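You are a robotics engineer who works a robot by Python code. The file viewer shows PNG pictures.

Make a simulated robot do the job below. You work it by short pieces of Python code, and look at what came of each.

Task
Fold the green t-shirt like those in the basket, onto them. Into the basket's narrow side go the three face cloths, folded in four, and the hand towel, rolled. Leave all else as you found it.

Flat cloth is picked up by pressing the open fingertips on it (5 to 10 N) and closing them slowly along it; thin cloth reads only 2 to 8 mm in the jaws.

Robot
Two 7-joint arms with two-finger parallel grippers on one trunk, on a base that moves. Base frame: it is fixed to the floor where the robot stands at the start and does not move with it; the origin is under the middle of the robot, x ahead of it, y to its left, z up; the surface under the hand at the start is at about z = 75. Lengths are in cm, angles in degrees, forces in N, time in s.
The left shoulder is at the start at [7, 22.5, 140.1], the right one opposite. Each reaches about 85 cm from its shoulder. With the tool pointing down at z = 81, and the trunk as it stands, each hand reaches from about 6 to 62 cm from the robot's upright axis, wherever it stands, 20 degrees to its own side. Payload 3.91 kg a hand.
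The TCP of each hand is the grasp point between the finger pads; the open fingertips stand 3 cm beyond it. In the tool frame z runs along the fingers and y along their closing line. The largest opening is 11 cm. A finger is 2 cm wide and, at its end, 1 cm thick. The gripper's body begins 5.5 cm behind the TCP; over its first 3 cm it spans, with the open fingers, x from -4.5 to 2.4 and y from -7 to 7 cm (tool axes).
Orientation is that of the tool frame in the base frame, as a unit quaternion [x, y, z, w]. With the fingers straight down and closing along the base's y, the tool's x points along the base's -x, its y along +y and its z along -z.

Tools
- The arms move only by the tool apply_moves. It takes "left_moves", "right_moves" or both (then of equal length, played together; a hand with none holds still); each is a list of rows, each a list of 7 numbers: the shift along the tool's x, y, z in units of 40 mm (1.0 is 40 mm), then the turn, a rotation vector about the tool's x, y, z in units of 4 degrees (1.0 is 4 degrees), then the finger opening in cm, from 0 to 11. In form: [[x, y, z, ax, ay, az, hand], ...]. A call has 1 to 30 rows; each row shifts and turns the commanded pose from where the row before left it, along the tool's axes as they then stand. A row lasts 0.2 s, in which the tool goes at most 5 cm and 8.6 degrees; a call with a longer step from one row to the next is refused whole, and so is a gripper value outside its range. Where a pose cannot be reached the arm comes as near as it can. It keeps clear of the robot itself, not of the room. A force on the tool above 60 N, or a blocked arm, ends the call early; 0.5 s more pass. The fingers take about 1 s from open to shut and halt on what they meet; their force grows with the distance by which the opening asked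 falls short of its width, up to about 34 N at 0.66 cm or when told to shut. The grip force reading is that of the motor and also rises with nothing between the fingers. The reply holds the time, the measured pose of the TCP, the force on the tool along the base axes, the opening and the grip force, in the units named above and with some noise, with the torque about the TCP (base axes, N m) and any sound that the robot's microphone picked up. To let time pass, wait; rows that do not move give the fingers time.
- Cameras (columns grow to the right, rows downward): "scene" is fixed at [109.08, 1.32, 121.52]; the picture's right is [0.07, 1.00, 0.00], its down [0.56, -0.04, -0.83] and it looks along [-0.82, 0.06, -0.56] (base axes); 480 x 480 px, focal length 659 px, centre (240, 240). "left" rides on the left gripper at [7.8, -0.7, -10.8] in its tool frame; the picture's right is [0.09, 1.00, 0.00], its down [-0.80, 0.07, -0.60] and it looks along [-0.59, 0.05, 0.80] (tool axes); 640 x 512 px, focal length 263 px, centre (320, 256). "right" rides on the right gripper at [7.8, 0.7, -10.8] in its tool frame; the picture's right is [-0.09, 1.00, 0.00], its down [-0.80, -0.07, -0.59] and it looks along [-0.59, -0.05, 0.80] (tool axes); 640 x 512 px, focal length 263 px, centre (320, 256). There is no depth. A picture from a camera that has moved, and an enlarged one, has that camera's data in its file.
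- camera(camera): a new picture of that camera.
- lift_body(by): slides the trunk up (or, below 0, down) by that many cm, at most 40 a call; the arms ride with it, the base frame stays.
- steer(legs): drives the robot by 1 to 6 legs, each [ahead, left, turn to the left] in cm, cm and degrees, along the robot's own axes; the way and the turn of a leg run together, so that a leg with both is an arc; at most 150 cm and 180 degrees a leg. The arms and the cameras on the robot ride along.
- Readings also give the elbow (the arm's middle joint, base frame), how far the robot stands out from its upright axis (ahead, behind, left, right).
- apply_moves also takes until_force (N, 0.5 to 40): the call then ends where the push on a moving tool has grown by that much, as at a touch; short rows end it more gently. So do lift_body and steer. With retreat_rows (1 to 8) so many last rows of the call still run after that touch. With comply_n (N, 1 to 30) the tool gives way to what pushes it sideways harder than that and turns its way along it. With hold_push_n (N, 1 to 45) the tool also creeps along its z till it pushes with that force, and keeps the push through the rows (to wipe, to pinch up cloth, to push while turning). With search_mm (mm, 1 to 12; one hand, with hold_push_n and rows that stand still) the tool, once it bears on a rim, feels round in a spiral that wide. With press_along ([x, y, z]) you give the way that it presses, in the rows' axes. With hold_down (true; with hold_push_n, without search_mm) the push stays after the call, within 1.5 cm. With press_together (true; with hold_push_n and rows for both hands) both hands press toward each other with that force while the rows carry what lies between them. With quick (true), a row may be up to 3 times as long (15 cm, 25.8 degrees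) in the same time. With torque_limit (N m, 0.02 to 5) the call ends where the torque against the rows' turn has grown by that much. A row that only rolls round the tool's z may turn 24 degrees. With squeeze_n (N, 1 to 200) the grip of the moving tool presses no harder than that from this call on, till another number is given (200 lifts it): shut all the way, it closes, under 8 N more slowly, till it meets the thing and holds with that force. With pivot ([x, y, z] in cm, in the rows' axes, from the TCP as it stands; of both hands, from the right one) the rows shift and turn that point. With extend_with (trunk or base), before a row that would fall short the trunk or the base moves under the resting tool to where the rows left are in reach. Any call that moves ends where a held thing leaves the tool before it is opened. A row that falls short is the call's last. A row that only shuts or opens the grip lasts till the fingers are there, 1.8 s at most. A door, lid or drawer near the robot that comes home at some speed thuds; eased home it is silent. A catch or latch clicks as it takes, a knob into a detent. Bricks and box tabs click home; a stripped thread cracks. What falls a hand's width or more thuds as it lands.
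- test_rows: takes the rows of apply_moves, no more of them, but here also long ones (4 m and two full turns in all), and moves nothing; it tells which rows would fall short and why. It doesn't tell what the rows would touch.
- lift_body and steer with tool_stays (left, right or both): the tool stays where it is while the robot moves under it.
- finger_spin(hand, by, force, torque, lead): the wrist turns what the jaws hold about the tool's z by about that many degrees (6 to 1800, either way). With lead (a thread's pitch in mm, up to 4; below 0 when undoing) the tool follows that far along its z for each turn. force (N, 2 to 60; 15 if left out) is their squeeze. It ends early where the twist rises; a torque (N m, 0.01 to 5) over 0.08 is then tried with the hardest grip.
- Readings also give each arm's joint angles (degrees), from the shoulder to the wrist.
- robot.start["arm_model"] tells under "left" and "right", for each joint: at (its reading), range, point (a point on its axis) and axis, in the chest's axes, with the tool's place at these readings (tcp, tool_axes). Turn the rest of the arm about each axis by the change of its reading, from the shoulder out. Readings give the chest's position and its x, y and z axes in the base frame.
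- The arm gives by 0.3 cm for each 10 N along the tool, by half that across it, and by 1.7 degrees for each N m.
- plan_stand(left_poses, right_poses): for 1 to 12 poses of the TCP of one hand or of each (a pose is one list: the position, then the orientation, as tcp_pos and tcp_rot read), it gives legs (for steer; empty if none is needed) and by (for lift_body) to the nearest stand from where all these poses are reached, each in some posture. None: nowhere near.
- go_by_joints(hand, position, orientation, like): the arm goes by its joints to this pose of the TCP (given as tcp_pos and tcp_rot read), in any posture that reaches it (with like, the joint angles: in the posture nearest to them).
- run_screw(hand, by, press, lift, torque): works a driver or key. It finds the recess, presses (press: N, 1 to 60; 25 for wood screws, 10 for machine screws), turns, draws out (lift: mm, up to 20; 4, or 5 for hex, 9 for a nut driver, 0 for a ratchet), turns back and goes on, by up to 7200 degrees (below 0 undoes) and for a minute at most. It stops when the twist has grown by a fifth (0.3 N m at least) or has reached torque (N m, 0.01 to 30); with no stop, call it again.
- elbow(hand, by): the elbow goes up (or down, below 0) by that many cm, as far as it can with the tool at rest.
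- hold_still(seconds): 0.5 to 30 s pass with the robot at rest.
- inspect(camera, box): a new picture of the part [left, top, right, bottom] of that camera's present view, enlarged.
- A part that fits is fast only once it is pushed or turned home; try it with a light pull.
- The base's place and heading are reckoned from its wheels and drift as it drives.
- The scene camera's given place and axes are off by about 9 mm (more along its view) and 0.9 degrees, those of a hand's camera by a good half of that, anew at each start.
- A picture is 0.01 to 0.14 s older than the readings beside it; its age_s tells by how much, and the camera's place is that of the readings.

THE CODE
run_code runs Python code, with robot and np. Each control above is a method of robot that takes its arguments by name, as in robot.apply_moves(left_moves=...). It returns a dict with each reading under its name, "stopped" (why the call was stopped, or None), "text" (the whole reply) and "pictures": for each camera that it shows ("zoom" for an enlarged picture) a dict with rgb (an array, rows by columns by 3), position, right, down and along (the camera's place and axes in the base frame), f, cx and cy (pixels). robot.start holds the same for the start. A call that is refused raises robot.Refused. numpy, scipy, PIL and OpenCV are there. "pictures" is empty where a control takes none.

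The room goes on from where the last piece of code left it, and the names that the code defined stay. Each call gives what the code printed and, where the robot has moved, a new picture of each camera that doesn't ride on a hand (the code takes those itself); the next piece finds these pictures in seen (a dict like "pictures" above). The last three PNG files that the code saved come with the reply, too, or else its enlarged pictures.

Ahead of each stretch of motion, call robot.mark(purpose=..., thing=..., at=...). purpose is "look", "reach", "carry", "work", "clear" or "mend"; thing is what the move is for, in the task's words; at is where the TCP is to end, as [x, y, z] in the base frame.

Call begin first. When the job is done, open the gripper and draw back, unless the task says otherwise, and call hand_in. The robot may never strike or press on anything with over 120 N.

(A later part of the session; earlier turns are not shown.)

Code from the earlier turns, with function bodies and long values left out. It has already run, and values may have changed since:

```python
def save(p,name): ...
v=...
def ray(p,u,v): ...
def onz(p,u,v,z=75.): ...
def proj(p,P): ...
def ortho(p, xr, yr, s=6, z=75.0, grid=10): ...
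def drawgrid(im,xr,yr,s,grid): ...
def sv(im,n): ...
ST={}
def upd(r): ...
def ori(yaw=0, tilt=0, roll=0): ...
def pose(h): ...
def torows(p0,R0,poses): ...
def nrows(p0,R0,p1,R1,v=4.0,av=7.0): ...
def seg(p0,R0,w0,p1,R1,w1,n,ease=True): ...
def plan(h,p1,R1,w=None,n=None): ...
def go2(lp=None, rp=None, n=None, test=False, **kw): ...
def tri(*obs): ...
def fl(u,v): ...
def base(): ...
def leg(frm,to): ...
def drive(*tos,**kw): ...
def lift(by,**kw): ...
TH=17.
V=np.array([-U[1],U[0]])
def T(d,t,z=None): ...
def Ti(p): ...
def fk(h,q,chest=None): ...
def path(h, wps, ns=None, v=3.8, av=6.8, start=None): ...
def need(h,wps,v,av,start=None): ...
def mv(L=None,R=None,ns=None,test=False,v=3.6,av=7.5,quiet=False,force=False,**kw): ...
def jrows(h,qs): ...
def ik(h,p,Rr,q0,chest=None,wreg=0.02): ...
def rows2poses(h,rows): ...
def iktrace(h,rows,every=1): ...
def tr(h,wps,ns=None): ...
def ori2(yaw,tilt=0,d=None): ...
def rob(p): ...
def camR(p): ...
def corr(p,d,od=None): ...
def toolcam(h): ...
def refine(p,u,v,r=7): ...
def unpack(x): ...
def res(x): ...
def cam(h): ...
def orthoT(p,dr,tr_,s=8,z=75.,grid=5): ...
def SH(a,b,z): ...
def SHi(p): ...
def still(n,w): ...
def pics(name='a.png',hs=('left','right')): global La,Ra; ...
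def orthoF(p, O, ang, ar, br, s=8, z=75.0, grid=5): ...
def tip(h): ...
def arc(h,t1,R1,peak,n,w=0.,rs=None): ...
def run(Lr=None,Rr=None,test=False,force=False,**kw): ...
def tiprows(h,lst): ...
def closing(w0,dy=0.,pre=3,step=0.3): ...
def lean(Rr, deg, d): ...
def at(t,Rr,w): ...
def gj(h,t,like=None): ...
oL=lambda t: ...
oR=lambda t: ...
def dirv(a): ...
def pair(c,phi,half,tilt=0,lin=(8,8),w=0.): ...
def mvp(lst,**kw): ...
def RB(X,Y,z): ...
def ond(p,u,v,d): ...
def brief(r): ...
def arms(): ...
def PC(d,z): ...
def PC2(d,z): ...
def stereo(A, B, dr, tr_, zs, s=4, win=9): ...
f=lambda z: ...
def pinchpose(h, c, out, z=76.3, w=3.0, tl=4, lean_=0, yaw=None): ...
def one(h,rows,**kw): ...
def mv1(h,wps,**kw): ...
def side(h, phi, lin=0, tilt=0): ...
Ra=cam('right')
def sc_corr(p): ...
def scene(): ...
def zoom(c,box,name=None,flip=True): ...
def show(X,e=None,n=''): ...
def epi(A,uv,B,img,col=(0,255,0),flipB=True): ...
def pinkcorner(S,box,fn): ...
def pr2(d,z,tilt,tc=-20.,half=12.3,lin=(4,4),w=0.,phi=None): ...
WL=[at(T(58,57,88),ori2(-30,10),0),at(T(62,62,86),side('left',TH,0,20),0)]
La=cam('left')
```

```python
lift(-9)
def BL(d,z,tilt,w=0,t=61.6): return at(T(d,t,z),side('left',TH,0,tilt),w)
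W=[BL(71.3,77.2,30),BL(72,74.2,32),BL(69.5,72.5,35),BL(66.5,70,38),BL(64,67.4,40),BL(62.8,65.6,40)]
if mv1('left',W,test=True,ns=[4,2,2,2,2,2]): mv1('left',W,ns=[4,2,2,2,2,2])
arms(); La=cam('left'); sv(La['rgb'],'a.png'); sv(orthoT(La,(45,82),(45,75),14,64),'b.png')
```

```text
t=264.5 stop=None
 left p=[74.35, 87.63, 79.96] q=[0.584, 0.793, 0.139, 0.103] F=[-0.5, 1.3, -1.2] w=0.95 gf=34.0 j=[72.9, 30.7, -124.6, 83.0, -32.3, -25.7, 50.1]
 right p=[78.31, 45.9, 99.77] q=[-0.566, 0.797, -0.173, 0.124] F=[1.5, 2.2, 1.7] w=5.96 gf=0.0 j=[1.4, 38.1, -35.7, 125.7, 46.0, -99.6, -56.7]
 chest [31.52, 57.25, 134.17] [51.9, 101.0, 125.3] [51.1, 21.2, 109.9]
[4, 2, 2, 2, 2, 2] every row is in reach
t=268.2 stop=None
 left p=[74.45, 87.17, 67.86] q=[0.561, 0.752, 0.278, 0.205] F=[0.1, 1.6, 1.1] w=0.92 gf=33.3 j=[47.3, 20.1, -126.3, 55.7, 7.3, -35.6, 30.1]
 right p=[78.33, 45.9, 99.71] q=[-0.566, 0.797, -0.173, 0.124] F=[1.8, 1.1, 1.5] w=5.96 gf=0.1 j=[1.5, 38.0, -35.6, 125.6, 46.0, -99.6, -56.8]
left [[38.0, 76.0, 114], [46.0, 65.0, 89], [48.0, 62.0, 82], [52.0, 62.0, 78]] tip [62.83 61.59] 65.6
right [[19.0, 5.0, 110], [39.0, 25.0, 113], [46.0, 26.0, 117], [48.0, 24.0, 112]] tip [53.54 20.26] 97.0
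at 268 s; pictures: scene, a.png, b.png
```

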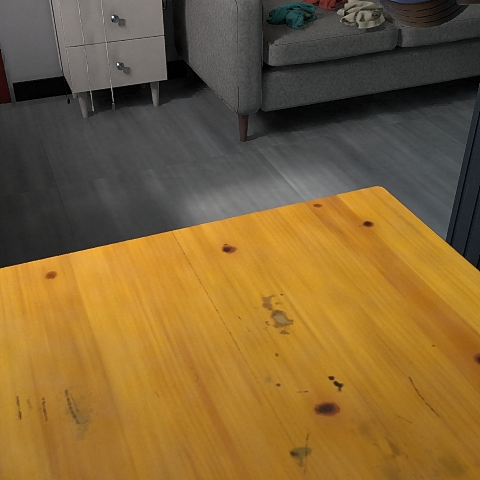

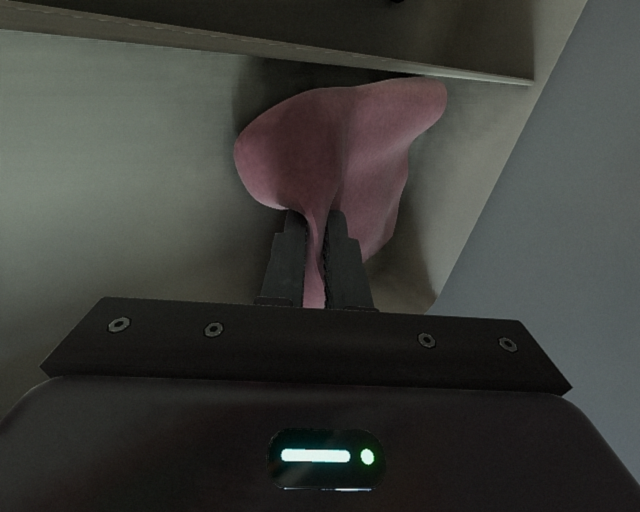

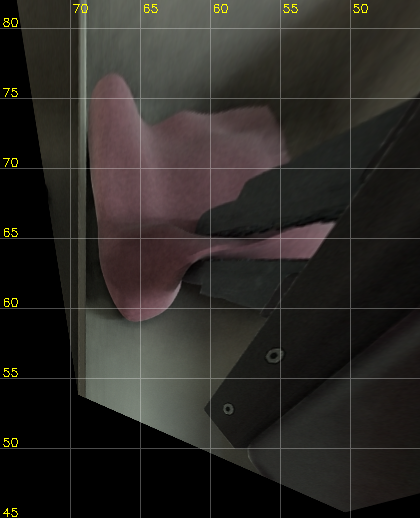

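```python
robot.mark(purpose='clear',thing='pink face cloth',at=list(T(60,59,83)))
W=[BL(62.6,66.2,38,4.5),BL(62.2,66.4,38,4.5),BL(60,68.3,35,4.5),BL(59,73,25,4.5),BL(62,80,5,6,t=58)]
if mv1('left',W,test=True,ns=[2,2,2,2,4]): mv1('left',W,ns=[2,2,2,2,4])
La=cam('left'); zl=zoom('left',[220,20,480,228],'a.png',flip=False); sv(orthoT(La,(42,80),(45,75),14,64.5),'b.png')
```

```text
[2, 2, 2, 2, 4] every row is in reach
t=271.1 stop=None
 left p=[76.48, 84.05, 82.97] q=[0.594, 0.804, 0.034, 0.024] F=[-1.6, -0.2, -1.2] w=6.03 gf=0.1 j=[67.0, 24.7, -102.3, 70.4, -58.7, -16.0, 45.1]
 right p=[78.38, 45.85, 99.68] q=[-0.566, 0.797, -0.172, 0.124] F=[1.3, 2.0, 1.6] w=5.96 gf=0.1 j=[1.4, 38.1, -35.7, 125.7, 46.0, -99.5, -56.7]
at 271 s; pictures: scene, a.png, b.png
```

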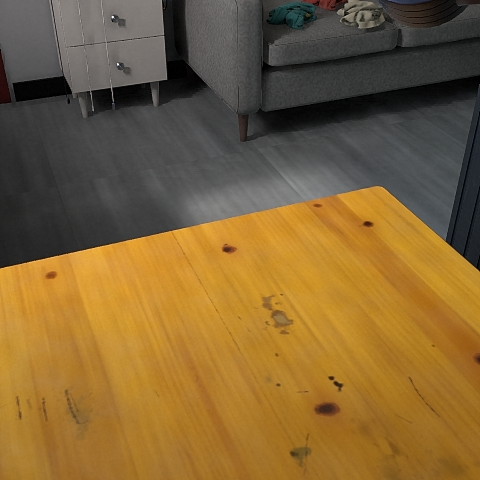

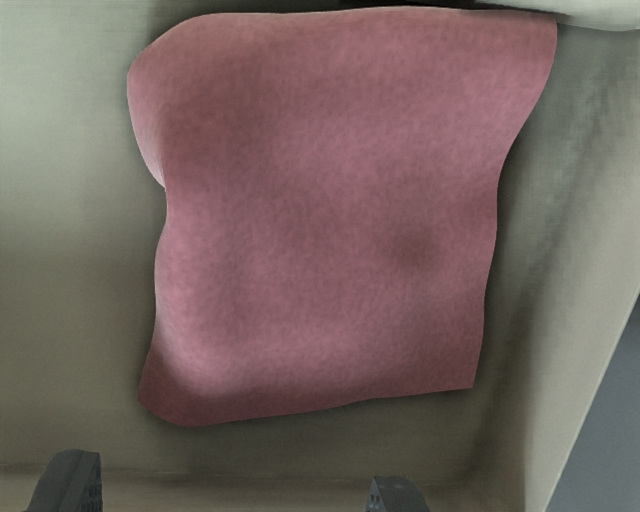

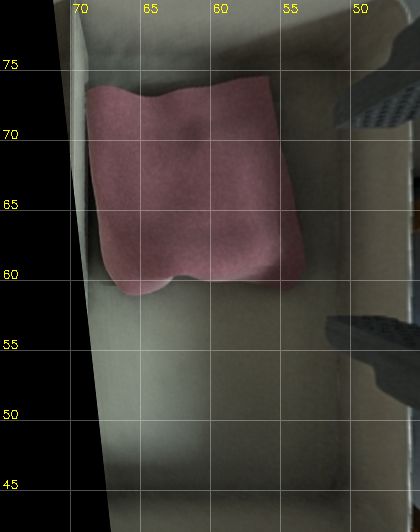

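```python
z1=zl
mv1('left',[at(T(60,44,86),side('left',TH,-25,5),6)],ns=[6])
La=cam('left'); u,v=proj(La,T(66,61,64))[0]; print(u,v)
z2=zoom('left',[u-80,max(0,v-64),u+80,max(0,v-64)+128],'a.png',flip=False); sv(La['rgb'],'b.png')
```

```text
[6] left hand would fall short: row 6 (row 6: the arm would meet the robot's body; short by 1.3 cm and 2.0 degrees; another posture of the arm reaches the last pose; with extend_with the robot looks for a place from which the rows are in reach)
Traceback (most recent call last):
  File "code96", line 3, in <module>
    mv1('left',[at(T(60,44,86),side('left',TH,-25,5),6)],ns=[6])
    ~~~^^^^^^^^^^^^^^^^^^^^^^^^^^^^^^^^^^^^^^^^^^^^^^^^^^^^^^^^^
  File "code74", line 11, in mv1
    def mv1(h,wps,**kw): return mv(wps,None,**kw) if h=='left' else mv(None,wps,**kw)
                                ~~^^^^^^^^^^^^^^^
  File "code11", line 40, in mv
    if not test: raise Exception('not in reach')
                 ^^^^^^^^^^^^^^^^^^^^^^^^^^^^^^^
Exception: not in reach
at 271 s; pictures: scene
```

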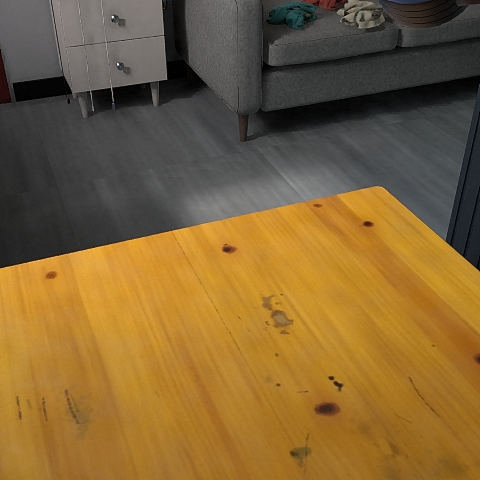

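```python
Ra=cam('right'); print(proj(Ra,T(66,56,64))[0]); sv(Ra['rgb'][::-1,::-1].copy(),'a.png')
for p,o in((T(56,40,84),ori2(25,15)),(T(55,42,84),ori2(10,15)),(T(55,40,85),ori2(0,15))):
    print(mv1('left',[at(p,o,6)],test=True))
```

```text
[446.03 299.46]
[14] every row is in reach
True
[12] every row is in reach
True
[10] every row is in reach
True
at 271 s; pictures: scene, a.png
```

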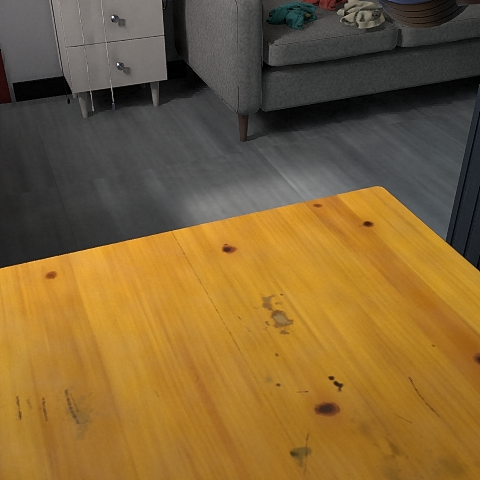

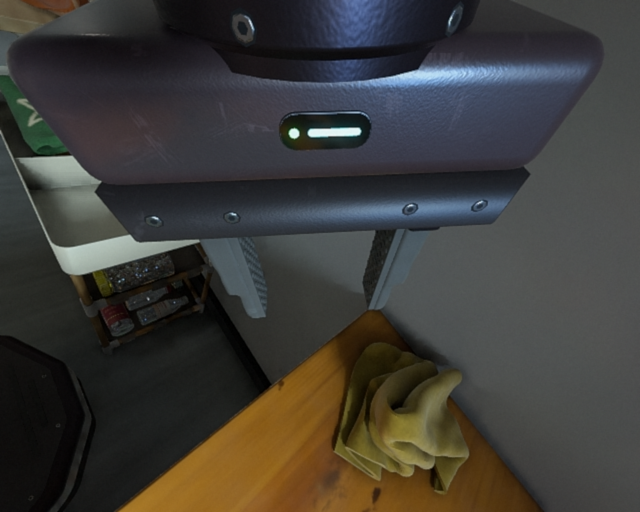

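```python
Zy1=zoom('right',[150,5,330,185],'a.png'); Ry1=Ra
def jcheck(h,t,like):
    q1,e,ea=ik(h,t[0],t[1],np.array(like,float)); q0=np.array(ST[h+'_joint angles']); print(q1,e,ea)
    for s in np.linspace(0,1,7):
        p,Rr,pts=fk(h,q0+(q1-q0)*s); tp=p+Rr.apply([0,0,3]); print([*Ti(tp).round(0),tp[2].round(0)],[*Ti(pts[3]).round(0),pts[3][2].round(0)],[*Ti(pts[5]).round(0),pts[5][2].round(0)])
    return q1
t=at(T(57,41,85),ori(22,12),6); q1=jcheck('left',t,[10,0,-20,85,0,-80,30])
```

```text
[ 13.75  -1.25 -44.97  84.16   7.69 -87.06  43.11] 0.023240864175313507 0.08239718776186547
[np.float64(62.0), np.float64(58.0), np.float64(80.0)] [np.float64(44.0), np.float64(78.0), np.float64(123.0)] [np.float64(60.0), np.float64(58.0), np.float64(102.0)]
[np.float64(63.0), np.float64(47.0), np.float64(80.0)] [np.float64(43.0), np.float64(76.0), np.float64(119.0)] [np.float64(57.0), np.float64(51.0), np.float64(101.0)]
[np.float64(63.0), np.float64(39.0), np.float64(83.0)] [np.float64(41.0), np.float64(74.0), np.float64(115.0)] [np.float64(55.0), np.float64(45.0), np.float64(102.0)]
[np.float64(64.0), np.float64(35.0), np.float64(85.0)] [np.float64(38.0), np.float64(72.0), np.float64(112.0)] [np.float64(53.0), np.float64(41.0), np.float64(104.0)]
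[np.float64(64.0), np.float64(35.0), np.float64(87.0)] [np.float64(35.0), np.float64(70.0), np.float64(109.0)] [np.float64(52.0), np.float64(39.0), np.float64(105.0)]
[np.float64(62.0), np.float64(37.0), np.float64(87.0)] [np.float64(31.0), np.float64(68.0), np.float64(107.0)] [np.float64(52.0), np.float64(39.0), np.float64(107.0)]
[np.float64(57.0), np.float64(41.0), np.float64(85.0)] [np.float64(27.0), np.float64(66.0), np.float64(105.0)] [np.float64(52.0), np.float64(41.0), np.float64(107.0)]
at 271 s; pictures: a.png
```

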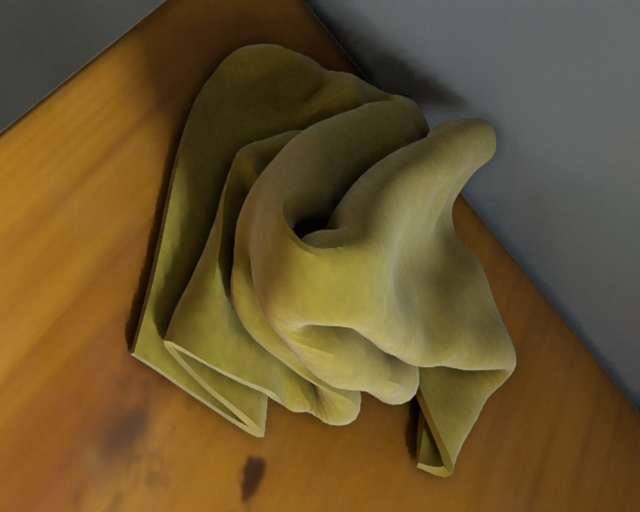

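```python
t=at(T(56,44,83),ori(28,14),6); q1,_,_=ik('left',t[0],t[1],np.array([10,0,-15,85,0,-80,35.]))
gj('left',t,q1)
La=cam('left'); u,v=proj(La,T(66,61,64))[0]; print(u,v)
z2=zoom('left',[u-70,max(0,v-56),u+70,max(0,v-56)+112],'a.png'); sv(La['rgb'][::-1,::-1].copy(),'b.png')
H,C=stereo(z1,z2,(58,76),(52,70),np.arange(62,69,.15),s=8,win=15)
print(H[8::16,8::16].round(1)); print(C[8::16,8::16].round(1))
```

```text
t=273.8 stop=None
 left p=[74.32, 68.5, 85.93] q=[-0.24, 0.963, 0.03, 0.116] F=[0.0, -0.4, -0.9] w=6.03 gf=0.1 j=[11.3, 4.2, -47.3, 87.4, 9.8, -84.7, 49.3]
 right p=[78.37, 45.84, 99.69] q=[-0.566, 0.797, -0.172, 0.124] F=[0.6, 2.1, 1.3] w=5.96 gf=0.0 j=[1.5, 37.9, -35.6, 125.5, 46.0, -99.6, -56.8]
[38.3, 83.4, 105.0] [51.1, 21.3, 109.8]
413.8612722275504 206.41192681227227
[[63.  62.2 62.9 63.3 66.2 64.4 67.1 67.7 64.8]
 [63.  64.8 63.3 63.3 62.  67.5 62.7 63.9 66.9]
 [63.9 64.7 64.2 64.7 62.  62.  62.7 64.2 65.1]
 [64.2 64.8 65.1 65.1 65.6 67.5 63.6 64.5 64.8]
 [64.2 64.8 65.3 65.6 62.  66.2 65.1 64.8 64.8]
 [64.2 64.8 65.9 66.3 66.  66.2 66.  64.8 64.7]
 [63.9 64.7 68.4 66.9 66.6 66.5 66.5 65.9 64.4]
 [63.2 64.2 65.9 67.4 67.7 67.1 66.5 65.7 64.4]
 [62.  62.  63.9 63.8 63.  65.4 65.  65.7 67.2]]
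[[ 0.4  0.3  0.4  0.2 -0.   0.2  0.4  0.6  0.4]
 [ 0.6  0.5  0.7  0.3  0.2 -0.   0.6  0.8  0.4]
 [ 0.5  0.6  0.6  0.6  0.   0.   0.2  0.8  0.5]
 [ 0.4  0.4  0.6  0.6  0.4  0.1  0.3  0.8  0.7]
 [ 0.4  0.4  0.6  0.7  0.4  0.4  0.6  0.8  0.7]
 [ 0.4  0.5  0.7  0.6  0.5  0.5  0.8  0.8  0.6]
 [ 0.3  0.4  0.3  0.6  0.6  0.7  0.8  0.8  0.6]
 [ 0.3  0.4  0.1  0.5  0.6  0.7  0.8  0.7  0.5]
 [ 0.2  0.2  0.2  0.7  0.5  0.7  0.8  0.2  0.5]]
at 274 s; pictures: scene, a.png, b.png
```

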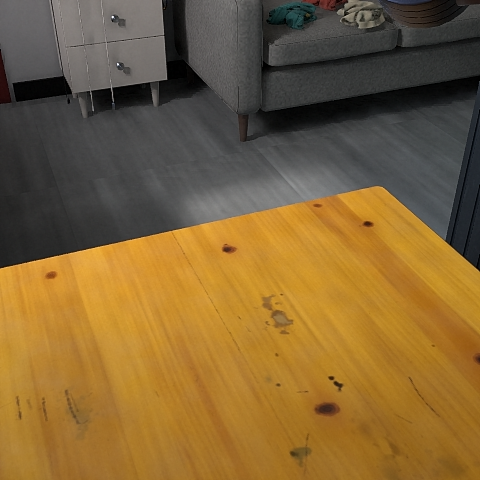

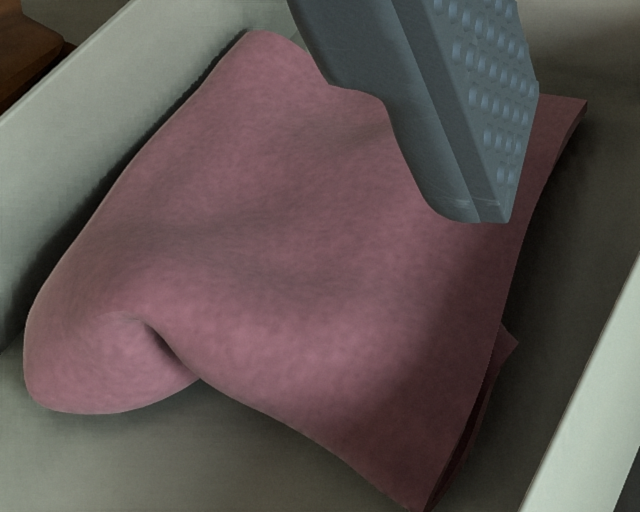

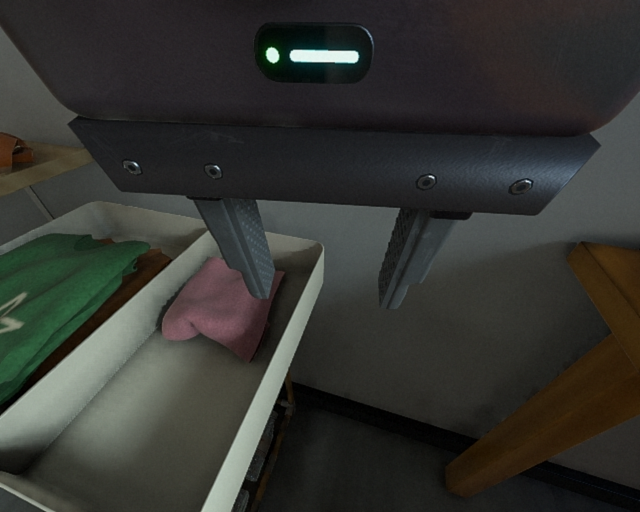

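```python
for uv in((517,343),(422,511),(587,100),(200,380),(90,413),(28,390)):
    print(uv,[Ti(onz(z2,*fl(*uv),z)).round(1) for z in(62.8,63.5,64.5)])
z3=zoom('left',[345,140,452,226]); im=z3['rgb'][::-1,::-1].astype('f4'); sv(np.clip(255*(im/255)**.55,0,255).astype('u1'),'a.png')
im=z2['rgb'][::-1,::-1].astype('f4'); sv(np.clip(255*(im/255)**.55,0,255).astype('u1'),'b.png')
```

```text
(517, 343) [array([65.5, 54. ]), array([65.1, 53.7]), array([64.4, 53.3])]
(422, 511) [array([59.8, 54.2]), array([59.5, 53.9]), array([59. , 53.5])]
(587, 100) [array([76.2, 56. ]), array([75.5, 55.7]), array([74.6, 55.2])]
(200, 380) [array([61.6, 62.4]), array([61.2, 62. ]), array([60.7, 61.3])]
(90, 413) [array([59.7, 64.8]), array([59.4, 64.3]), array([59. , 63.5])]
(28, 390) [array([59.8, 67. ]), array([59.5, 66.5]), array([59.1, 65.6])]
at 274 s; pictures: a.png, b.png
```

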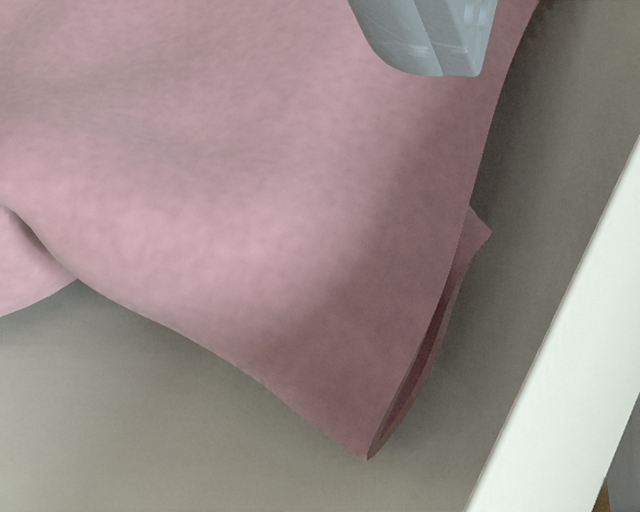

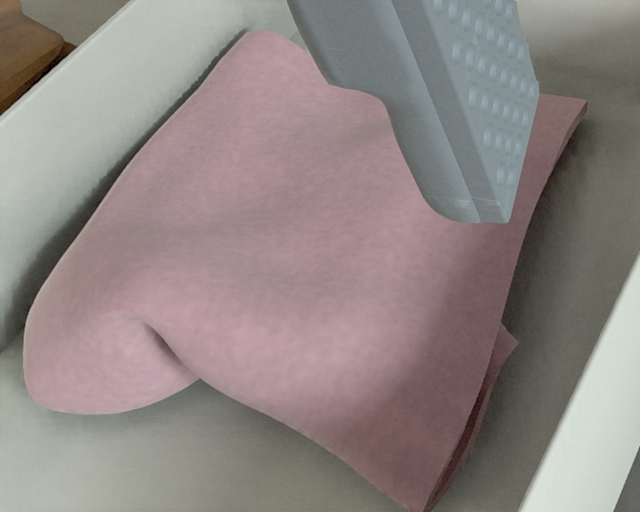

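```python
robot.mark(purpose='mend',thing='pink face cloth',at=list(T(70.3,61.8,66.4)))
WL=[at(T(62,54,84),ori2(-25,10),5),at(T(70.2,61.8,81),side('left',TH,0,2),4.2)]
if mv1('left',WL,test=True): mv1('left',WL)
La=cam('left'); sv(orthoT(La,(55,82),(48,74),20,64,grid=2),'b.png'); arms()
```

```text
[8, 7] every row is in reach
t=277.3 stop=None
 left p=[83.19, 90.14, 84.08] q=[0.594, 0.804, 0.016, 0.013] F=[-0.3, -1.2, 0.8] w=4.33 gf=0.2 j=[35.0, 5.7, -11.4, 48.4, -47.1, -75.0, -36.1]
 right p=[78.28, 45.87, 99.73] q=[-0.566, 0.797, -0.173, 0.124] F=[0.1, 2.0, 0.9] w=5.96 gf=0.1 j=[1.4, 38.2, -35.7, 125.7, 46.0, -99.6, -56.7]
left [[37.0, 70.0, 111], [65.0, 68.0, 105], [69.0, 62.0, 103], [69.0, 62.0, 98]] tip [70.23 61.87] 81.1
right [[19.0, 5.0, 110], [39.0, 25.0, 113], [46.0, 26.0, 117], [48.0, 24.0, 112]] tip [53.48 20.25] 97.0
at 277 s; pictures: scene, b.png
```

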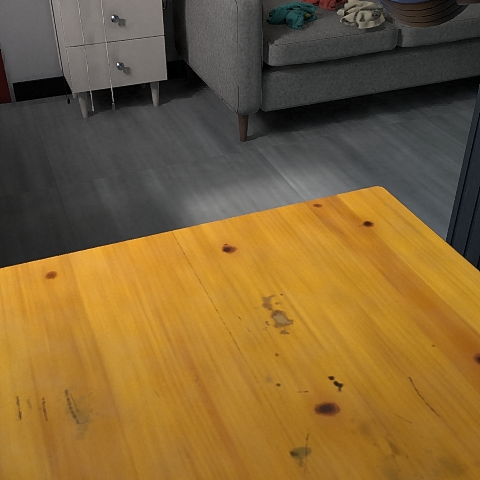

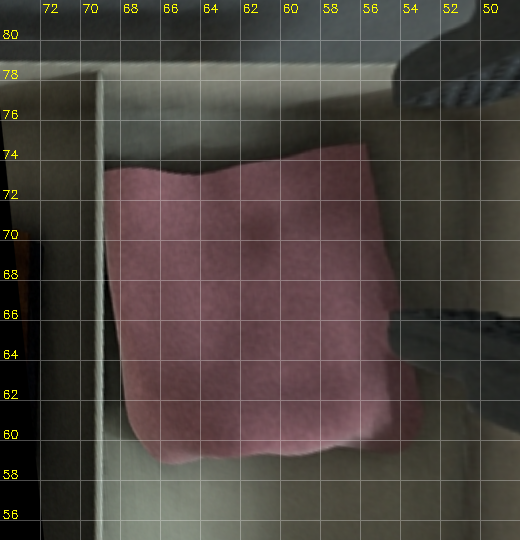

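```python
lift(-13)
mv1('left',[at(T(70.8,62,64.4),side('left',TH+4,0,0),4.2)],ns=[3])
r=one('left',still(8,4.2),hold_push_n=6); print(tip('left')[2]); zoom('left',[220,110,420,270],'a.png',flip=False)
r=one('left',closing(4.2,0,pre=1,step=.35),hold_push_n=7,squeeze_n=30); zoom('left',[220,110,420,270],'b.png',flip=False); arms()
```

```text
t=279.5 stop=None
 left p=[83.23, 90.14, 71.1] q=[0.594, 0.804, 0.015, 0.013] F=[-1.9, 0.2, -0.5] w=4.33 gf=0.1 j=[35.0, 5.5, -11.2, 48.3, -46.6, -75.1, -36.7]
 right p=[78.29, 45.83, 86.73] q=[-0.566, 0.797, -0.173, 0.124] F=[-0.3, 2.3, 1.4] w=5.96 gf=0.0 j=[1.4, 38.1, -35.6, 125.7, 46.2, -99.6, -56.9]
 chest [31.5, 57.21, 121.13] [48.9, 88.3, 97.8] [51.0, 21.2, 96.9]
t=280.9 stop=None
 left p=[83.81, 90.48, 67.39] q=[0.569, 0.822, -0.001, -0.003] F=[-1.0, -0.8, 4.2] w=4.16 gf=0.6 j=[41.2, 4.1, -15.6, 32.4, -37.0, -68.0, -41.3]
 right p=[78.29, 45.82, 86.72] q=[-0.566, 0.797, -0.173, 0.124] F=[-0.1, 2.5, 1.5] w=5.96 gf=0.0 j=[1.4, 38.1, -35.6, 125.6, 46.2, -99.6, -56.9]
t=282.7 stop=None
 left p=[83.88, 90.53, 67.19] q=[0.569, 0.822, -0.001, -0.003] F=[-2.9, -0.1, 6.1] w=4.16 gf=0.8 j=[41.9, 3.9, -15.8, 30.9, -36.2, -67.2, -42.0]
 right p=[78.28, 45.8, 86.72] q=[-0.566, 0.797, -0.173, 0.125] F=[-0.1, 2.5, 1.4] w=5.96 gf=0.0 j=[1.4, 38.1, -35.6, 125.6, 46.2, -99.6, -56.9]
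64.19006003271782
t=288.0 stop=None
 left p=[83.96, 90.52, 67.17] q=[0.567, 0.824, 0.002, 0.0] F=[-3.0, -0.2, 6.3] w=1.11 gf=31.6 j=[41.6, 4.0, -16.1, 31.3, -36.0, -66.9, -41.7]
 right p=[78.27, 45.8, 86.74] q=[-0.566, 0.797, -0.173, 0.125] F=[-0.1, 2.6, 1.4] w=5.96 gf=0.0 j=[1.4, 38.0, -35.6, 125.6, 46.2, -99.6, -56.9]
left [[39.0, 69.0, 100], [66.0, 67.0, 89], [71.0, 62.0, 86], [71.0, 62.0, 81]] tip [70.97 62.02] 64.2
right [[19.0, 5.0, 97], [39.0, 25.0, 100], [46.0, 26.0, 104], [48.0, 24.0, 99]] tip [53.46 20.18] 84.0
at 288 s; pictures: scene, a.png, b.png
```

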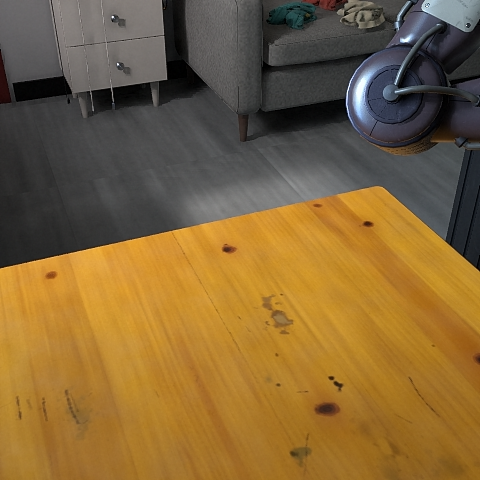

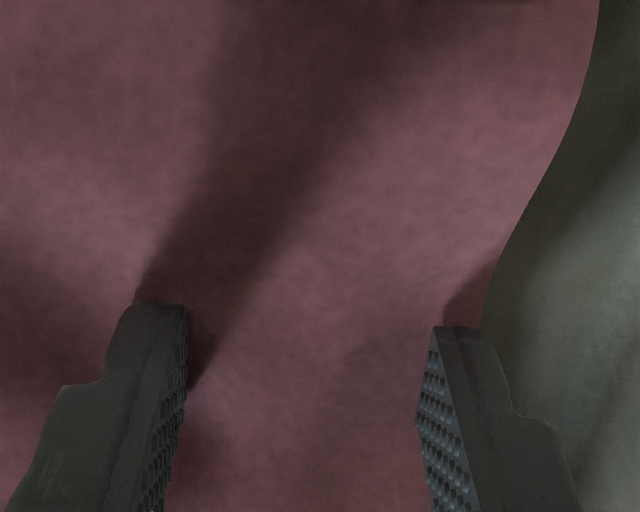

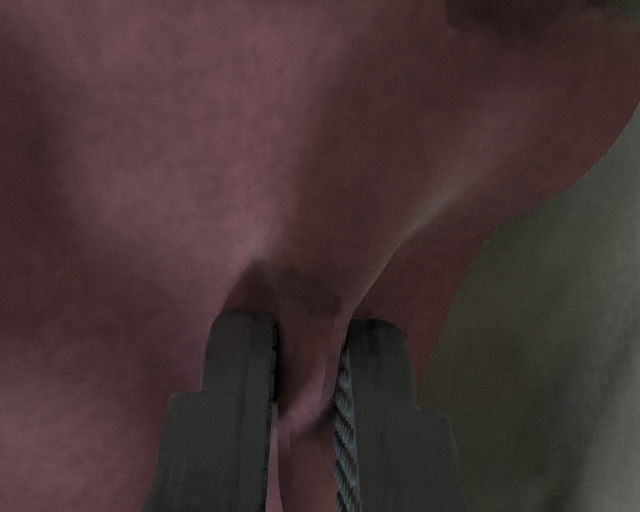

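```python
lift(22)
mv1('left',[at(T(68,61.5,91),side('left',TH,0,10),0)],ns=[4]); upd(robot.hold_still(seconds=1.0))
La=cam('left'); Ra=cam('right'); sv(np.hstack([La['rgb'],Ra['rgb'][::-1,::-1]]),'a.png'); arms()
```

```text
t=291.2 stop=None
 left p=[83.84, 90.49, 88.71] q=[0.567, 0.824, 0.001, -0.001] F=[-1.7, 0.8, -1.4] w=1.06 gf=30.6 j=[41.4, 4.1, -16.7, 31.1, -36.3, -66.3, -41.1]
 right p=[78.29, 45.83, 108.61] q=[-0.566, 0.797, -0.173, 0.124] F=[1.5, 2.2, -0.8] w=5.96 gf=0.0 j=[1.3, 38.3, -35.8, 125.7, 46.5, -99.4, -56.9]
 chest [31.63, 57.23, 143.14] [51.6, 88.1, 122.0] [51.0, 21.1, 118.9]
t=292.8 stop=None
 left p=[80.67, 88.98, 94.12] q=[0.593, 0.8, 0.068, 0.05] F=[-0.8, 1.6, -1.6] w=1.04 gf=28.9 j=[23.9, 9.6, -14.0, 67.6, -49.1, -73.8, -29.7]
 right p=[78.24, 45.83, 108.69] q=[-0.566, 0.797, -0.173, 0.124] F=[0.9, 2.3, -0.3] w=5.96 gf=0.1 j=[1.4, 38.2, -35.8, 125.7, 46.5, -99.5, -57.0]
left [[32.0, 72.0, 117], [60.0, 68.0, 114], [64.0, 61.0, 113], [65.0, 62.0, 108]] tip [67.96 61.5 ] 91.1
right [[19.0, 5.0, 119], [39.0, 25.0, 122], [46.0, 26.0, 126], [48.0, 24.0, 121]] tip [53.5 20.2] 106.0
at 295 s; pictures: scene, a.png
```

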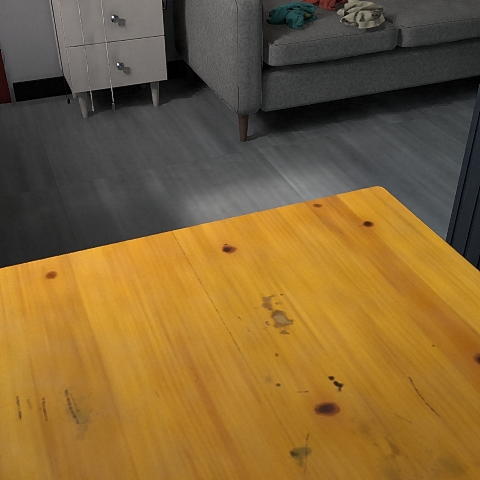

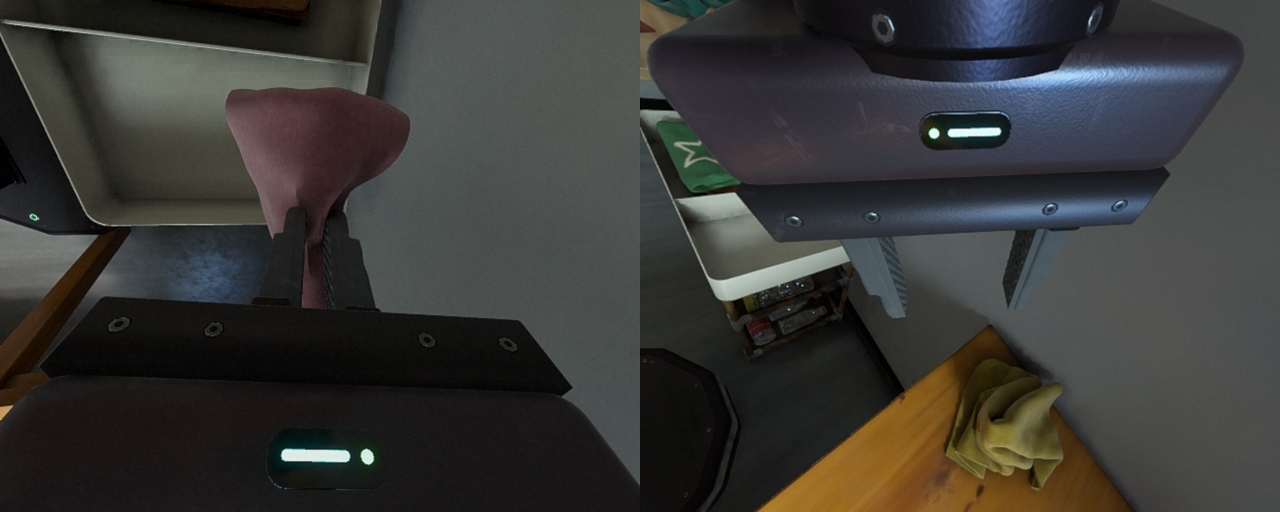

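```python
robot.mark(purpose='look',thing='pink face cloth',at=list(T(50,28,95)))
for t in(at(T(50,30,94),ori(TH+62,45),6),at(T(50,28,96),ori(TH+55,45),6),at(T(52,28,98),ori(TH+50,42),6)):
    if mv1('right',[t],test=True): mv1('right',[t]); break
Ra=cam('right'); sv(Ra['rgb'][::-1,::-1].copy(),'a.png'); u,v=proj(Ra,T(64,61,76))[0]; zr=zoom('right',[u-130,v-104,u+130,v+104],'b.png')
```

```text
[8] right hand would fall short: row 4, 5, 6, 7, 8 (row 4: the arm would meet the robot's body; short by 1.9 cm and 7.0 degrees; another posture of the arm reaches the last pose; with extend_with the robot looks for a place from which the rows are in reach)
[7] right hand would fall short: row 3, 4, 5, 6, 7 (row 3: the arm would meet the robot's body; short by 0.6 cm and 2.0 degrees; another posture of the arm reaches the last pose; with extend_with the robot looks for a place from which the rows are in reach)
[7] right hand would fall short: row 4, 5, 6, 7 (row 4: the arm would meet the robot's body; short by 1.4 cm and 6.0 degrees; another posture of the arm reaches the last pose; with extend_with the robot looks for a place from which the rows are in reach)
at 296 s; pictures: scene, a.png, b.png
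```

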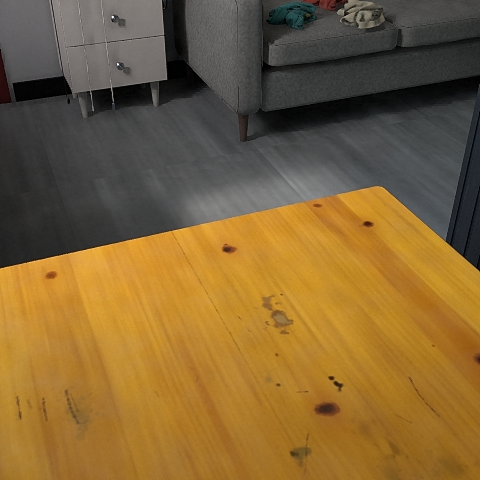

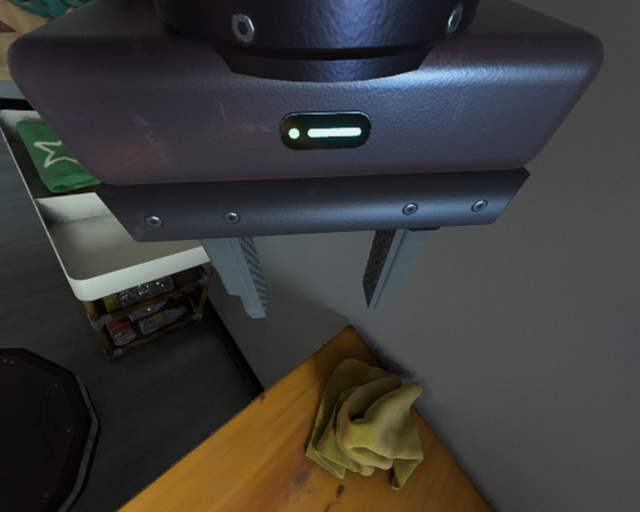

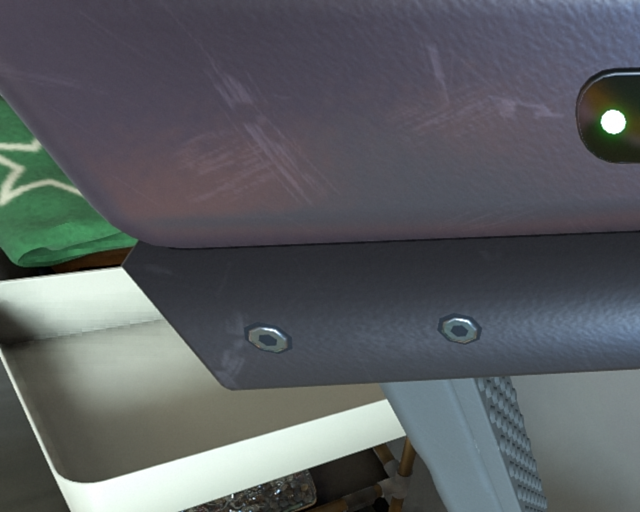

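```python
for t in(at(T(61,28,92),side('right',TH-10,35,5),6),at(T(62,26,90),side('right',TH-10,32,10),6),at(T(60,26,90),side('right',TH-20,30,15),6),at(T(62,24,92),side('right',TH-20,30,20),6),at(T(58,22,92),side('right',TH-20,25,20),6)):
    if mv1('right',[t],test=True): mv1('right',[t]); break
Ra=cam('right'); sv(Ra['rgb'][::-1,::-1].copy(),'a.png'); u,v=proj(Ra,T(64,61,76))[0]; zr=zoom('right',[u-130,v-104,u+130,v+104],'b.png')
```

```text
[7] right hand would fall short: row 4, 5, 6, 7 (row 4: the arm would meet the robot's body; short by 2.5 cm and 7.0 degrees; another posture of the arm reaches the last pose; with extend_with the robot looks for a place from which the rows are in reach)
[7] right hand would fall short: row 3 (row 3: the arm would meet the robot's body; short by 0.3 cm and 1.0 degrees; another posture of the arm reaches the last pose; with extend_with the robot looks for a place from which the rows are in reach)
[6] every row is in reach
t=303.1 stop=None
 left p=[80.75, 89.03, 94.07] q=[0.593, 0.8, 0.069, 0.053] F=[-1.5, 1.1, -0.5] w=1.04 gf=29.2 j=[23.7, 9.7, -14.0, 68.0, -49.1, -73.5, -29.6]
 right p=[83.33, 51.33, 92.5] q=[0.682, -0.673, -0.085, -0.273] F=[1.3, 0.3, 1.8] w=5.96 gf=0.0 j=[1.3, -8.6, 27.8, 86.2, -58.1, -61.4, -46.7]
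at 304 s; pictures: scene, a.png, b.png
```

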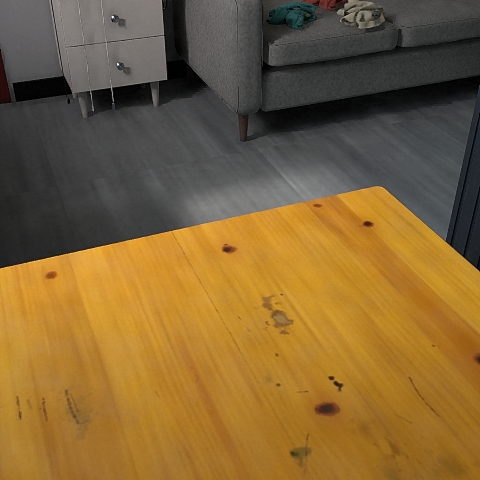

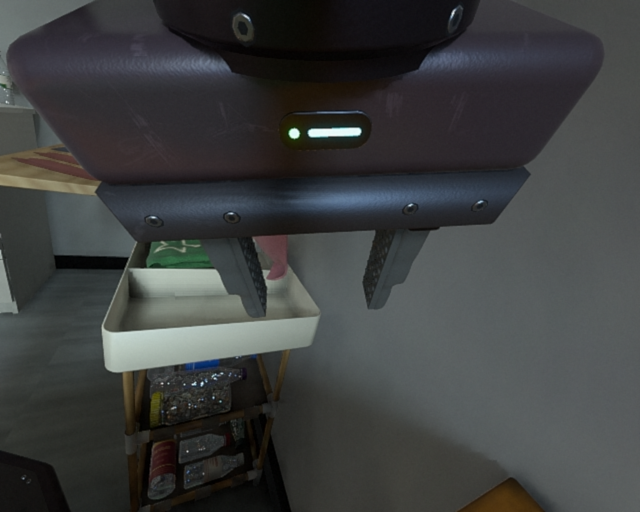

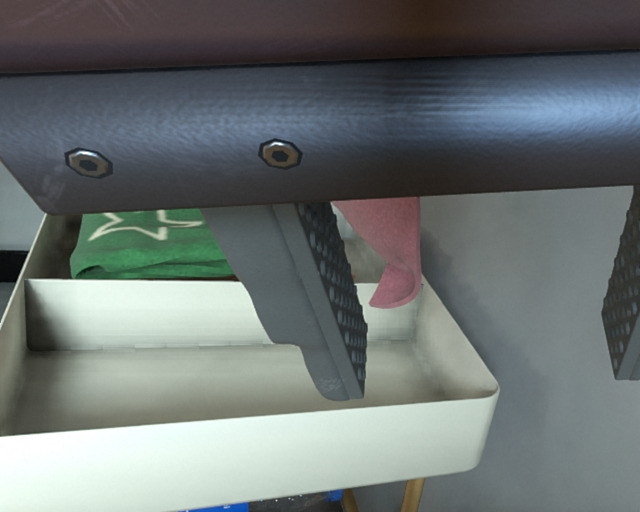

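```python
def ont(p,u,v,t):
    o,dd=ray(p,u,v); s=(t-Ti(o)[1])/np.dot(dd[:2],V); X=o+dd*s; return np.array([*Ti(X),X[2]])
print([ont(zr,*fl(385,309),t) for t in(55,61,67)],[ont(zr,*fl(335,200),t) for t in(55,61,67)])
z=zoom('right',[320,200,427,286],'a.png'); zl=zoom('left',[210,70,430,246],'b.png',flip=False)
print([np.array([*Ti(onz(La,*uv,z_)),z_]) for uv in((228,92),(409,125)) for z_ in(85,88,91)])
```

```text
[array([68.14, 55.  , 74.41]), array([70.39, 61.  , 70.95]), array([72.63, 67.  , 67.49])] [array([63.21, 55.  , 82.86]), array([64.73, 61.  , 80.64]), array([66.25, 67.  , 78.42])]
[array([63.29, 66.94, 85.  ]), array([63.59, 67.24, 88.  ]), array([63.89, 67.54, 91.  ]), array([75.34, 65.88, 85.  ]), array([73.72, 66.35, 88.  ]), array([72.1 , 66.82, 91.  ])]
at 305 s; pictures: a.png, b.png
```

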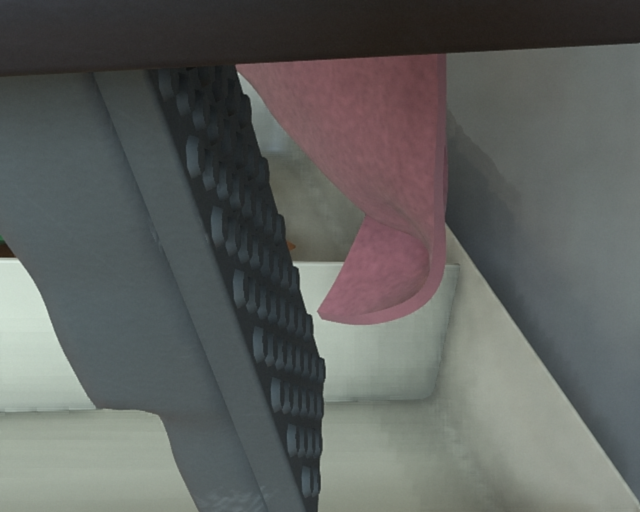

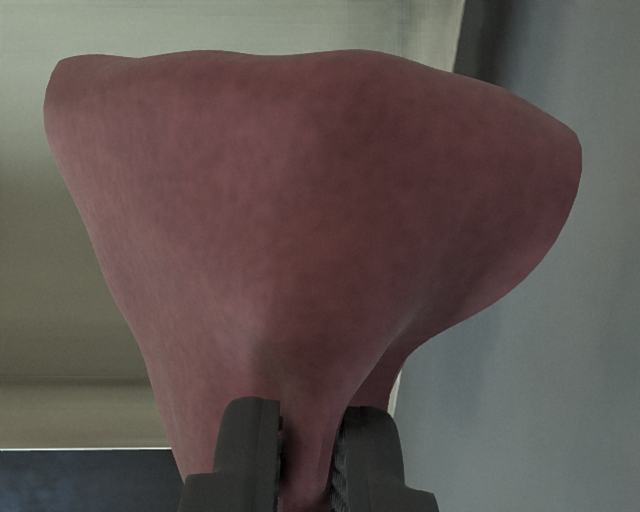

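```python
for t in(at(T(62,33,88),side('right',TH-12,50,12),9),at(T(62,31,88),side('right',TH-18,48,15),9),at(T(61,30,89),side('right',TH-20,45,18),9)):
    if mv1('right',[t],test=True): mv1('right',[t]); break
Ra=cam('right'); sv(Ra['rgb'][::-1,::-1].copy(),'a.png'); u,v=proj(Ra,T(67,61,80))[0]; zr=zoom('right',[u-110,v-88,u+110,v+88],'b.png')
```

```text
[4] every row is in reach
t=306.5 stop=None
 left p=[80.66, 89.06, 94.1] q=[0.593, 0.8, 0.07, 0.052] F=[-2.0, 0.8, -1.1] w=1.04 gf=29.0 j=[23.5, 9.7, -13.9, 68.3, -49.2, -73.6, -29.5]
 right p=[83.59, 57.82, 89.87] q=[0.697, -0.575, -0.244, -0.353] F=[3.4, -1.1, -1.2] w=9.02 gf=0.0 j=[15.8, -4.0, 34.4, 54.6, -73.6, -50.5, -51.2]
at 307 s; pictures: scene, a.png, b.png
```

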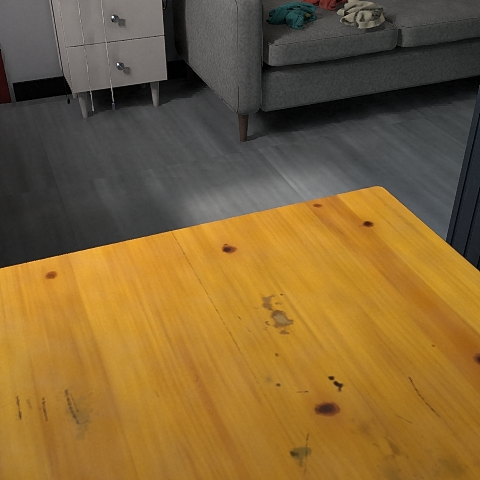

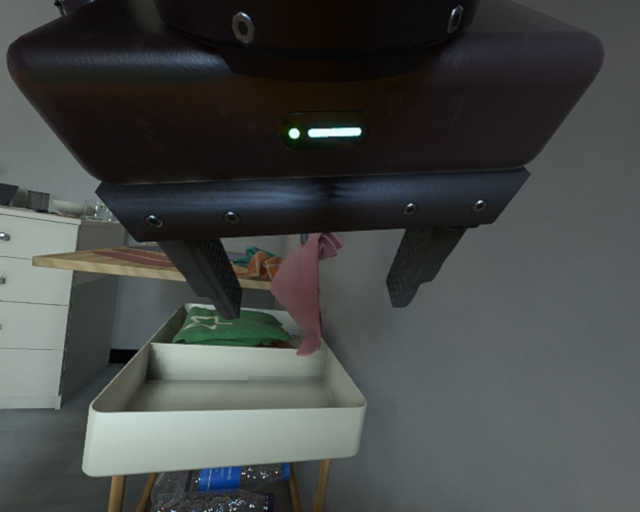

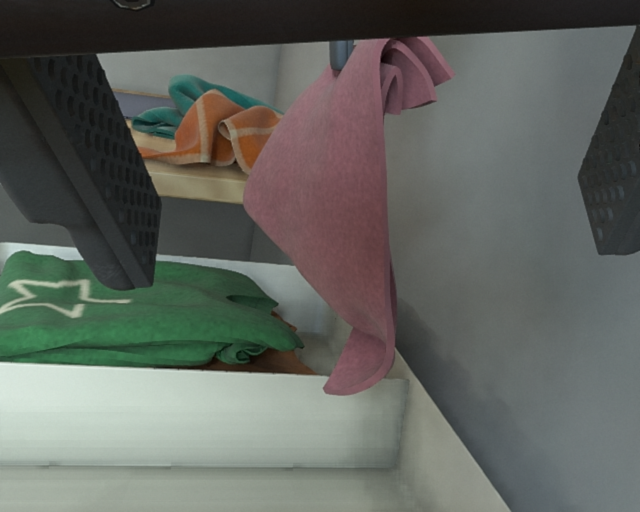

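```python
robot.mark(purpose='mend',thing='pink face cloth',at=list(T(22,-14,110)))
WL=[at(T(62,61,100),side('left',TH,5,20),0),at(T(54,54,107),side('left',TH,15,28),0)]
WR=[at(T(58,28,90),side('right',TH,45,10),5),at(T(53,24,92),side('right',TH,45,8),4)]
if mv(WL,WR,test=True): mv(WL,WR)
arms()
```

```text
[4, 4] every row is in reach
t=312.8 stop=None
 left p=[68.61, 78.21, 109.55] q=[0.598, 0.755, 0.115, 0.243] F=[-0.4, 1.9, -1.1] w=0.95 gf=26.1 j=[-19.5, -8.1, -13.5, 129.7, 5.5, -82.8, -91.4]
 right p=[78.24, 46.84, 94.05] q=[0.755, -0.527, -0.272, -0.281] F=[4.4, -1.2, 0.5] w=4.02 gf=0.0 j=[6.9, 31.7, -2.8, 72.3, -83.0, -11.3, -19.5]
left [[10.0, 63.0, 115], [37.0, 60.0, 123], [44.0, 60.0, 126], [46.0, 58.0, 121]] tip [54.02 53.95] 107.0
right [[22.0, 7.0, 118], [49.0, 2.0, 111], [51.0, 8.0, 107], [51.0, 12.0, 104]] tip [53.01 24.06] 92.0
at 313 s; pictures: scene
```

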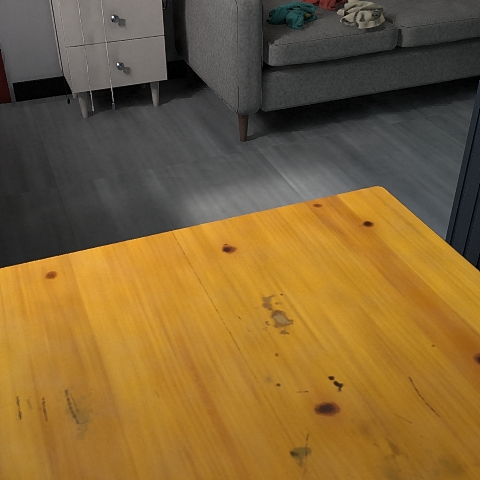

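```python
drive([*T(-22,36),TH],[*T(-23,0),TH],[*T(-20,-22),TH]); upd(robot.hold_still(seconds=2.0)); arms()
La=cam('left');Ra=cam('right'); sv(np.hstack([La['rgb'][::-1,::-1],Ra['rgb'][::-1,::-1]]),'a.png')
```

```text
t=323.3 stop=None
 left p=[58.38, 4.29, 109.54] q=[0.597, 0.756, 0.117, 0.244] F=[-0.7, 2.3, -1.0] w=0.95 gf=26.0 j=[-16.7, -6.0, -20.8, 128.8, 34.9, -82.7, -113.4]
 right p=[68.17, -26.99, 94.03] q=[0.756, -0.525, -0.272, -0.28] F=[3.7, -0.2, -1.3] w=4.02 gf=0.1 j=[7.0, 31.7, -2.8, 72.2, -83.0, -11.3, -19.5]
 base [20.74, -16.93, 16.5] out [48.0, 26.0, 28.0, 49.0]
left [[-20.0, -4.0, 114], [5.0, -11.0, 124], [12.0, -8.0, 126], [15.0, -9.0, 121]] tip [ 22.6  -13.58] 107.0
right [[-9.0, -61.0, 118], [18.0, -65.0, 112], [19.0, -59.0, 107], [20.0, -55.0, 104]] tip [ 21.78 -43.5 ] 92.0
at 326 s; pictures: scene, a.png
```

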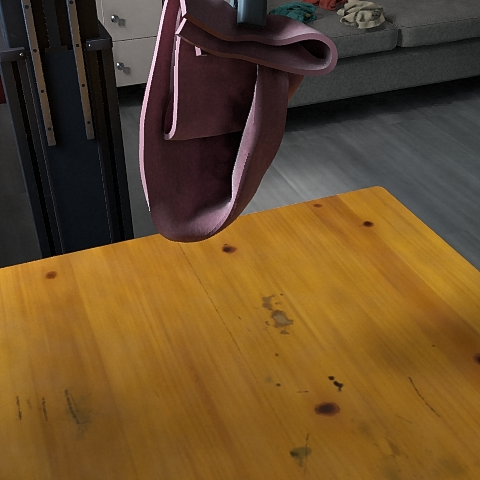

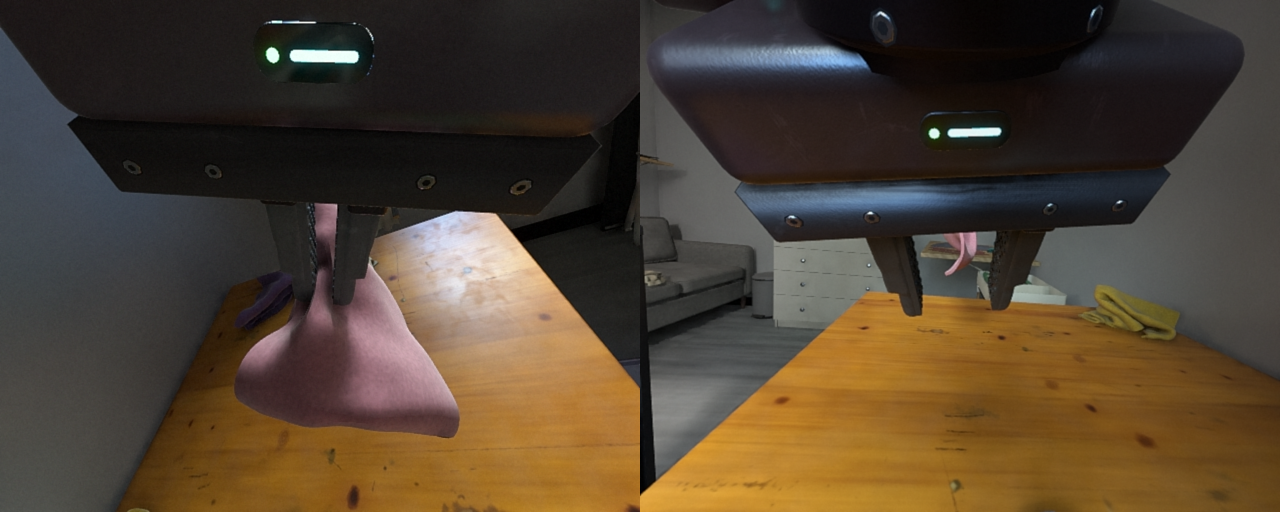

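```python
zs=zoom('scene',[110,0,360,250],'a.png'); zs2=zoom('scene',[130,0,260,130],'b.png'); zr=zoom('right',[265,220,372,306],'c.png')
```

```text
at 326 s; pictures: a.png, b.png, c.png
```

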